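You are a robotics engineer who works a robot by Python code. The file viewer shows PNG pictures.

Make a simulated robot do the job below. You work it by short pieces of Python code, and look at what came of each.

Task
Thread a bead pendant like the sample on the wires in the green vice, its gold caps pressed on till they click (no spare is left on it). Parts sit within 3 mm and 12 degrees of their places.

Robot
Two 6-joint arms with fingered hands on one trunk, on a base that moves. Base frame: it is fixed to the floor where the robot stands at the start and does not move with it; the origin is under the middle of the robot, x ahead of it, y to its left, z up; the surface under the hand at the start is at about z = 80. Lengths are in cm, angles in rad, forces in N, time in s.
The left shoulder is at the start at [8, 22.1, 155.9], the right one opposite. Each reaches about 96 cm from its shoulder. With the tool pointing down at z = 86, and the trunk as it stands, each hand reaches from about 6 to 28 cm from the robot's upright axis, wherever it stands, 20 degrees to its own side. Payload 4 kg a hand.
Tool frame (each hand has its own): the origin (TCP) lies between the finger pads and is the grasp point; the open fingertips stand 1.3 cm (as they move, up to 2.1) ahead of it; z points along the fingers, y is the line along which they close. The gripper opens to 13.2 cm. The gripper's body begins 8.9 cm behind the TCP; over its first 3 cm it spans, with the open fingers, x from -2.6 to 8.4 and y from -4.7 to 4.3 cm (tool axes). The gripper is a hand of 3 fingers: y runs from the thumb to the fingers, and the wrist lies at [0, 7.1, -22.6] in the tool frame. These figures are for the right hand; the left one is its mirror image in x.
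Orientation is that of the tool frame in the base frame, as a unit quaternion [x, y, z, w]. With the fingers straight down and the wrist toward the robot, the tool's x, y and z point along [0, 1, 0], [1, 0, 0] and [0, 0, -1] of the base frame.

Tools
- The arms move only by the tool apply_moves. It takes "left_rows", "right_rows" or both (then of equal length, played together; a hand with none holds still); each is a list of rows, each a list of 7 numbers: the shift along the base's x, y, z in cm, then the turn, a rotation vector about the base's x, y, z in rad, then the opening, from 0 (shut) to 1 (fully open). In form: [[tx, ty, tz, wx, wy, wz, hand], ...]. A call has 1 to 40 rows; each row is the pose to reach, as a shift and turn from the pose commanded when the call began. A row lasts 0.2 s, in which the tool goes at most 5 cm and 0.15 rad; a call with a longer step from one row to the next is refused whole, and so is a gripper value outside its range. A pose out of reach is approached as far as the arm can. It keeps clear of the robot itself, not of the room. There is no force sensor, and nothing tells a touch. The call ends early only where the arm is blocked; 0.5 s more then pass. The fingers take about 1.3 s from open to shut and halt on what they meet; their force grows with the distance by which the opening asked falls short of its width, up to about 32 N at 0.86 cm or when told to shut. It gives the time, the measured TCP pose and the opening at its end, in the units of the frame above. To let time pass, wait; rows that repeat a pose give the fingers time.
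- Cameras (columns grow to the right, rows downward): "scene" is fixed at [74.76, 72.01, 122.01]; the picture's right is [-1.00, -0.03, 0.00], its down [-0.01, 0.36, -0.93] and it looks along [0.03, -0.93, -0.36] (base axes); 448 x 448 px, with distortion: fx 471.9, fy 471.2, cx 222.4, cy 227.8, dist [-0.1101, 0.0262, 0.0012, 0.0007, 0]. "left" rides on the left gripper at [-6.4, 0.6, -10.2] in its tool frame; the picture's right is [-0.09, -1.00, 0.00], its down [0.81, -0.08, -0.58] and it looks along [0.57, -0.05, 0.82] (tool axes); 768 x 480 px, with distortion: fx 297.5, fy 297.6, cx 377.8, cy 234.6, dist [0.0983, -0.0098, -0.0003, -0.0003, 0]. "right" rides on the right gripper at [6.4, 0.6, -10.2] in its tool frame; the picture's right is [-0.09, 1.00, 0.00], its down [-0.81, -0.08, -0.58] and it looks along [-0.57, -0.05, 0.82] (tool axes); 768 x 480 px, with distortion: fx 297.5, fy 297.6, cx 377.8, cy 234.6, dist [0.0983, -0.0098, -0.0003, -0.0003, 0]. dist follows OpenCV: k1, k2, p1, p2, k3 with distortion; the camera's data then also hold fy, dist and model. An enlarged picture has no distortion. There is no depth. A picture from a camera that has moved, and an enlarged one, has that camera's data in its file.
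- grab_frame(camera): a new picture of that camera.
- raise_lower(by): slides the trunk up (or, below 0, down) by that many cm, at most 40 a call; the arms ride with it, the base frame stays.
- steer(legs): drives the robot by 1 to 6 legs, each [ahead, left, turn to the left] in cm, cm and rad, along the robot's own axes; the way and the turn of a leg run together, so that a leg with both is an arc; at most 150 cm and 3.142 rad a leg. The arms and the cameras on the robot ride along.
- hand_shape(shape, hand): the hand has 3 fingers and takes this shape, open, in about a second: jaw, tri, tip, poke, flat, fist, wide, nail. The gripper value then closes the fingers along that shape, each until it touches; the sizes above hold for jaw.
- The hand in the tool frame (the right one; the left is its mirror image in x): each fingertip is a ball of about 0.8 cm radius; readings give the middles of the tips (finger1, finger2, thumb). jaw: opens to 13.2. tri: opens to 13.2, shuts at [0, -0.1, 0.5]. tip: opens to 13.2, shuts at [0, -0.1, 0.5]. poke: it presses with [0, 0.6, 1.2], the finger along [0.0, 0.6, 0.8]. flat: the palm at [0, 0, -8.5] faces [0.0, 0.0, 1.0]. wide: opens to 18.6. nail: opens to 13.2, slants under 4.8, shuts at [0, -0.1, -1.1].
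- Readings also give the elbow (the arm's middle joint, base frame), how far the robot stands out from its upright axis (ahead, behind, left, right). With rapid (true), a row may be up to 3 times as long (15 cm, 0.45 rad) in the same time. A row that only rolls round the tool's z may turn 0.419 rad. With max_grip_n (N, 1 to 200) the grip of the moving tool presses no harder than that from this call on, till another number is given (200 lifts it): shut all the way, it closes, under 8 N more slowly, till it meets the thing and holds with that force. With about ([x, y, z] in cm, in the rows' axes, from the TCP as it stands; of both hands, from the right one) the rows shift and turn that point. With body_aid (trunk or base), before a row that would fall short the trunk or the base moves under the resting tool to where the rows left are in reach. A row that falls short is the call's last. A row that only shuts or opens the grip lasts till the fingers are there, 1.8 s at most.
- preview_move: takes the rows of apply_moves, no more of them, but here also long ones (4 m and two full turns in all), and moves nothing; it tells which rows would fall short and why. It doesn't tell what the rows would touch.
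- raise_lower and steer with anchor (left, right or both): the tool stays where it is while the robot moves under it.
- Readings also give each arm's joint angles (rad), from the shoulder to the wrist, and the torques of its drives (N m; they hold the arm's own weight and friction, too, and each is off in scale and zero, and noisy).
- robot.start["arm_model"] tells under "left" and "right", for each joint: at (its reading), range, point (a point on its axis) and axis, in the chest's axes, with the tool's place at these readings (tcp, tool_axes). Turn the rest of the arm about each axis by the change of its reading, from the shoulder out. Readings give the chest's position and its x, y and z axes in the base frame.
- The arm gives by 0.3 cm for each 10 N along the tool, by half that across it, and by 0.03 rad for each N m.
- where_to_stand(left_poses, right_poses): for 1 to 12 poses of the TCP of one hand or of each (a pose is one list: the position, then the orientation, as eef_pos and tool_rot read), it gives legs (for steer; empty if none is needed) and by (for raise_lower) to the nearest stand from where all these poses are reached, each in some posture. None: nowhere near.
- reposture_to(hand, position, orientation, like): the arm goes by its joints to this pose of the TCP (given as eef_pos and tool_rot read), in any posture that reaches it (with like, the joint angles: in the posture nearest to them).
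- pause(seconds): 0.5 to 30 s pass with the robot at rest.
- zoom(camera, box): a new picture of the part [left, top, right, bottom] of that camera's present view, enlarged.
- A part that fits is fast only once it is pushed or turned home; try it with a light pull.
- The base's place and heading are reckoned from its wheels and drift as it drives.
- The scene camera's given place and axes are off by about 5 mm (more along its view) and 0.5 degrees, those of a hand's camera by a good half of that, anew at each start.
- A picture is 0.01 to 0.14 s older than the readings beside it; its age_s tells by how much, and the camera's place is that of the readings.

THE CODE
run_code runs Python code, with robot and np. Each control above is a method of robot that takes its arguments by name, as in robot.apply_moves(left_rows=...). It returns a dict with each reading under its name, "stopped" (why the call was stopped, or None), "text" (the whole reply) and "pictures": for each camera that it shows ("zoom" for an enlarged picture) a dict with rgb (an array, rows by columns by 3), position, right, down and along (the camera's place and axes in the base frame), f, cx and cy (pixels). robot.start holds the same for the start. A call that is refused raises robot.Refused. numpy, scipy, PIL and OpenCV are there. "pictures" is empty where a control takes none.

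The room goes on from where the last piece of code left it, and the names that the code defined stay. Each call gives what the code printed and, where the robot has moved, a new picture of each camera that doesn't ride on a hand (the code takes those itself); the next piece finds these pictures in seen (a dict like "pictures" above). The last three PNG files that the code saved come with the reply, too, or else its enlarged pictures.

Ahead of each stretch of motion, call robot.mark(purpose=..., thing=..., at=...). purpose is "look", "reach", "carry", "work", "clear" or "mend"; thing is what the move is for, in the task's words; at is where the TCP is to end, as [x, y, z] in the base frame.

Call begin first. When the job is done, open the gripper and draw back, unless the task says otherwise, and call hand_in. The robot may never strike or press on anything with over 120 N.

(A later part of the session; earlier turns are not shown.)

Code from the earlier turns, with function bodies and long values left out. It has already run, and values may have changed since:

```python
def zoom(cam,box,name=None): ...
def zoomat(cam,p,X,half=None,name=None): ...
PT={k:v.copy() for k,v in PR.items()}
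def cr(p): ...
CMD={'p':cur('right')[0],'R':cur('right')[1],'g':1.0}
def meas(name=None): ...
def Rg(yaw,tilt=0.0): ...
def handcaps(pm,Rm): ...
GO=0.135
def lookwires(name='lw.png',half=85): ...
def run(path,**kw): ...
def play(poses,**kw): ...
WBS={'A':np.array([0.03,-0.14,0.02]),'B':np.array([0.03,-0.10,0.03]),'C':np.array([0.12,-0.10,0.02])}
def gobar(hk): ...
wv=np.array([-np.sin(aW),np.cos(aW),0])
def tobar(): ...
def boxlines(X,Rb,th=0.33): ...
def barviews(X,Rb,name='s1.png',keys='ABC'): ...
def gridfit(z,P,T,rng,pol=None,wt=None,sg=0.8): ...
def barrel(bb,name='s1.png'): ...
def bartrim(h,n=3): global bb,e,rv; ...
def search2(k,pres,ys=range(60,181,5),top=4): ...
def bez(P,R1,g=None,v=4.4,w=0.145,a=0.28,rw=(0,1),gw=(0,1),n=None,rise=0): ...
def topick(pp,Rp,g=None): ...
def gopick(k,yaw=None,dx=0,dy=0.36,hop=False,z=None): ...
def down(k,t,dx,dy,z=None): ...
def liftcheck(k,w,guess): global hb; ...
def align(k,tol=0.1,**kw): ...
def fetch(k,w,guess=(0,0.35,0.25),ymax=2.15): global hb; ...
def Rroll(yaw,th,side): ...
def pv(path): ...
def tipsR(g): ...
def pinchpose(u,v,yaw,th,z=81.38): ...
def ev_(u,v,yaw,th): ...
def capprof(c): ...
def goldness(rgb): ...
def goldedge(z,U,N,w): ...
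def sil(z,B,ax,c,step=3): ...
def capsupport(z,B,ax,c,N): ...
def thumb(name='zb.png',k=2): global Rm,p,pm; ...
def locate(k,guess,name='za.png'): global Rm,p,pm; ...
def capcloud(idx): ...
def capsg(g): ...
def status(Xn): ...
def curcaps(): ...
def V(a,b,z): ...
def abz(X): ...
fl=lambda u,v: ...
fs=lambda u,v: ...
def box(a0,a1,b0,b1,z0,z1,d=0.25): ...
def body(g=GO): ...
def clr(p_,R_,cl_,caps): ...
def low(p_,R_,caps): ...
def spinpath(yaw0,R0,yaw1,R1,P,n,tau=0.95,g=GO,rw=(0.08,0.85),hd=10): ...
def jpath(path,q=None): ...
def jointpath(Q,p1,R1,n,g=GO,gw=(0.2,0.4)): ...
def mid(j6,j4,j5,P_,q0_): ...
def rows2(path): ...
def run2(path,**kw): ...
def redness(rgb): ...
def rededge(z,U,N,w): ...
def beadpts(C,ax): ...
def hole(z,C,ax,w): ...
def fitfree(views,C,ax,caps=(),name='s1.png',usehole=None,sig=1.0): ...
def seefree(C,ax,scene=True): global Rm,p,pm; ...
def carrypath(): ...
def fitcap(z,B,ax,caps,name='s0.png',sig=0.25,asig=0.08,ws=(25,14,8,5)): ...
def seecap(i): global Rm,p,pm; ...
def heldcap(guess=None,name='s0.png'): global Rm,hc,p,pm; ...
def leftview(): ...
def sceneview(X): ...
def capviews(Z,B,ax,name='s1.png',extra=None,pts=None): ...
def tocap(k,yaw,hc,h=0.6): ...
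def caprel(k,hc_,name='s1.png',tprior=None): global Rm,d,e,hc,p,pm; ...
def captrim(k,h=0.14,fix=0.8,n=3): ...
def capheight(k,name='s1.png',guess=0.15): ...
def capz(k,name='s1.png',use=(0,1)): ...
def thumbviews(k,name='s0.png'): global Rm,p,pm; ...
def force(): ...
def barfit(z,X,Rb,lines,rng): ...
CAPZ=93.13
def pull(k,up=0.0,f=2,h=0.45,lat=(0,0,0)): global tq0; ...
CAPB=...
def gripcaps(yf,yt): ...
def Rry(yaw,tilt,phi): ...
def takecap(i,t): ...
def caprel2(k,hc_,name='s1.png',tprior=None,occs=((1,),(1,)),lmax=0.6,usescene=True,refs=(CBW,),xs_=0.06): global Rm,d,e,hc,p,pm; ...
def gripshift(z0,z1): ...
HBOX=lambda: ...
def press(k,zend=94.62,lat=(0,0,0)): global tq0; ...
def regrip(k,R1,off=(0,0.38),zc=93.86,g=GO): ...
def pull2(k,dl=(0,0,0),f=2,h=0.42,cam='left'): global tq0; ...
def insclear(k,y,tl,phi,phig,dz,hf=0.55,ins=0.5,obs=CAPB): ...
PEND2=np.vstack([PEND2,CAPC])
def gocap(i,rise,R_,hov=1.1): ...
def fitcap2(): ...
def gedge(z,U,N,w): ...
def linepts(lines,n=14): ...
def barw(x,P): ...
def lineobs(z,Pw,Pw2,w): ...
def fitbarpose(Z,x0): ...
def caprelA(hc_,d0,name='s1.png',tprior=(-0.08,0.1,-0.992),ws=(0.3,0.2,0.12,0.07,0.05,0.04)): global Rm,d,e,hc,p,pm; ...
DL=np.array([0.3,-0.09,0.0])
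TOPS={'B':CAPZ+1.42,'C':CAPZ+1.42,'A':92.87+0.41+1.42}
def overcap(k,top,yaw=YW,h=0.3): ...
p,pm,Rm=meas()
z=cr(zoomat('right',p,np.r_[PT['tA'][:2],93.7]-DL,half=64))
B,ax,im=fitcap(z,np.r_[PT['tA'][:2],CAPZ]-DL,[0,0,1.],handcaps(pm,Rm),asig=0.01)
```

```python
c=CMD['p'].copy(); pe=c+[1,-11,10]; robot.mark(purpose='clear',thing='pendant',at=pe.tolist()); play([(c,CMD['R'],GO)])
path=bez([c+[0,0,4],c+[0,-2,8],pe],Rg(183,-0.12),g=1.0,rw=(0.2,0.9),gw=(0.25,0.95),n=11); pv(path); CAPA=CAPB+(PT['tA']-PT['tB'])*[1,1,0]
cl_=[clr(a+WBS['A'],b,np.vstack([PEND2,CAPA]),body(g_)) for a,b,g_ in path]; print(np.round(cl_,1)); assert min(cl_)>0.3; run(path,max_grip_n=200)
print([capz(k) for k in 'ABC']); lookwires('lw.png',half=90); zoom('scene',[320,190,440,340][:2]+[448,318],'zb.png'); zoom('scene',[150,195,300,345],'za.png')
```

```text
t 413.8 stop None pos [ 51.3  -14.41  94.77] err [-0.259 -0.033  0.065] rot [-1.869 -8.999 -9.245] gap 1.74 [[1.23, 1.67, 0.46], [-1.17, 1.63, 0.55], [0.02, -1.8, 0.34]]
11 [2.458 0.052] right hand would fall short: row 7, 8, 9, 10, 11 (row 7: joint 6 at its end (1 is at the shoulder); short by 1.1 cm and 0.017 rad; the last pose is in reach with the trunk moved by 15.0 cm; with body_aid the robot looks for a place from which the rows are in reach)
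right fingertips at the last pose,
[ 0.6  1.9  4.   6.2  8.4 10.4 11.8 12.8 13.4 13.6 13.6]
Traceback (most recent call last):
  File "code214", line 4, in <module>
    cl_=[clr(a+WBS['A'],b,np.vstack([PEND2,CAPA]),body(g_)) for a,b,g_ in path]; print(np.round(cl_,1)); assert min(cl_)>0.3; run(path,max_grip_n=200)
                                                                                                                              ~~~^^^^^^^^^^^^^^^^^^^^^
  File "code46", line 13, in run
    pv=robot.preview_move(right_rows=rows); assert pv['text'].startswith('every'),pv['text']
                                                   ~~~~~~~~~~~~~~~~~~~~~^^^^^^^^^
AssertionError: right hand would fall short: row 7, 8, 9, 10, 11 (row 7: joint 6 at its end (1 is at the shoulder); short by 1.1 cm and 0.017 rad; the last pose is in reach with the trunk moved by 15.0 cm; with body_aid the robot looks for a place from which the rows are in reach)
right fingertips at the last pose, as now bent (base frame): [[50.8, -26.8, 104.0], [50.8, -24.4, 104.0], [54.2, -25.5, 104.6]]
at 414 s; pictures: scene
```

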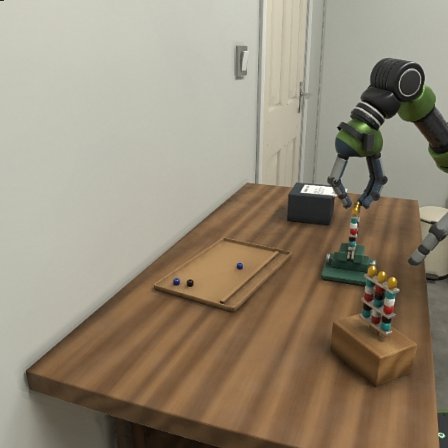

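```python
path=bez([c+[0,0,4],c+[0,-2,8],pe],Rg(165,-0.12),g=1.0,rw=(0.12,0.85),gw=(0.25,0.95),n=11); pv(path)
cl_=[clr(a+WBS['A'],b,np.vstack([PEND2,CAPA]),body(g_)) for a,b,g_ in path]; print(np.round(cl_,1)); assert min(cl_)>0.3; run(path,max_grip_n=200)
print([capz(k,name=None or 'tmp.png') for k in 'ABC']); lookwires('lw.png',half=90); zoom('scene',[310,195,440,325],'zb.png'); zoom('scene',[150,195,300,345],'za.png')
```

```text
11 [2.458 0.107] every row is in reach
right fingertips at the last pose, as now bent (base frame): [[50.5, -26.3, 104.0], [51.2, -24.0, 104.0], [54.2, -26.0, 104.6]]
[ 0.6  1.9  3.9  6.   7.8  9.3 10.3 11.2 11.7 11.9 12. ]
t 416.4 stop None pos [ 52.49 -25.55 104.68] err [-0.069 -0.173 -0.025] rot [-0.218 -4.185 -3.906] gap 13.12 [[1.32, 7.38, 0.42], [-1.22, 7.3, 0.51], [0.04, -7.43, 0.4]]
  left shift -7.8 0.3 0.88
  cap A gap 0.26 score 0.77
  left shift -7.8 0.3 0.88
  cap B gap 0.24 score 0.57
  left shift -7.8 0.3 0.88
  cap C gap 0.26 score 0.76
[np.float64(0.25999999999999973), np.float64(0.23999999999999977), np.float64(0.25999999999999973)]
at 416 s; pictures: scene, lw.png, zb.png, za.png
```

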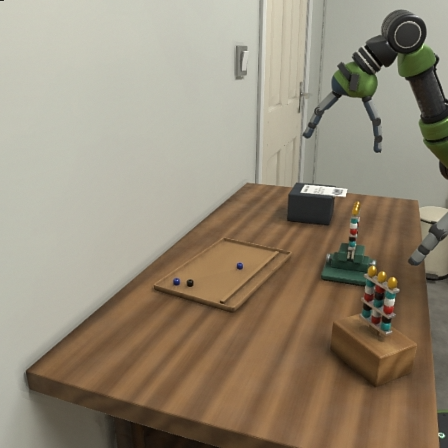

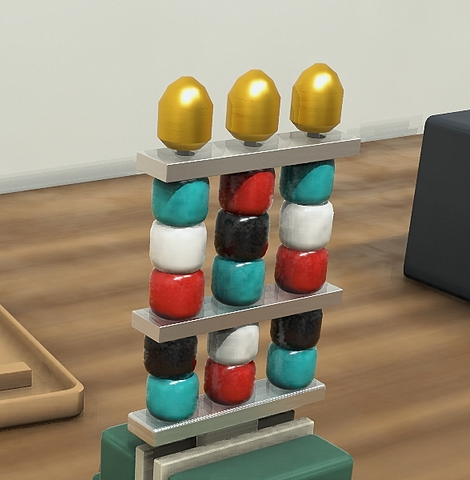

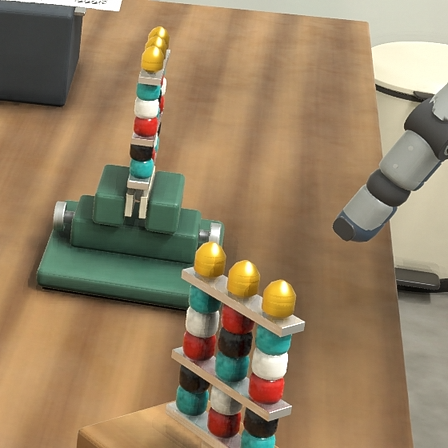

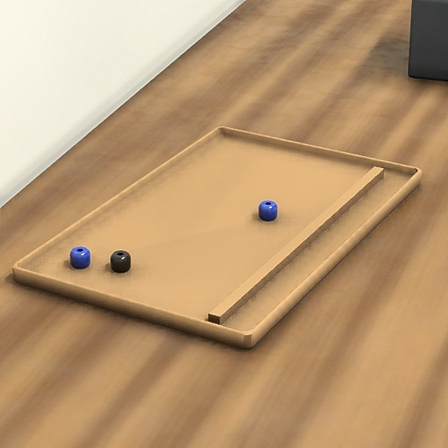

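Request:
hand_in()

```text
Handed in.
```

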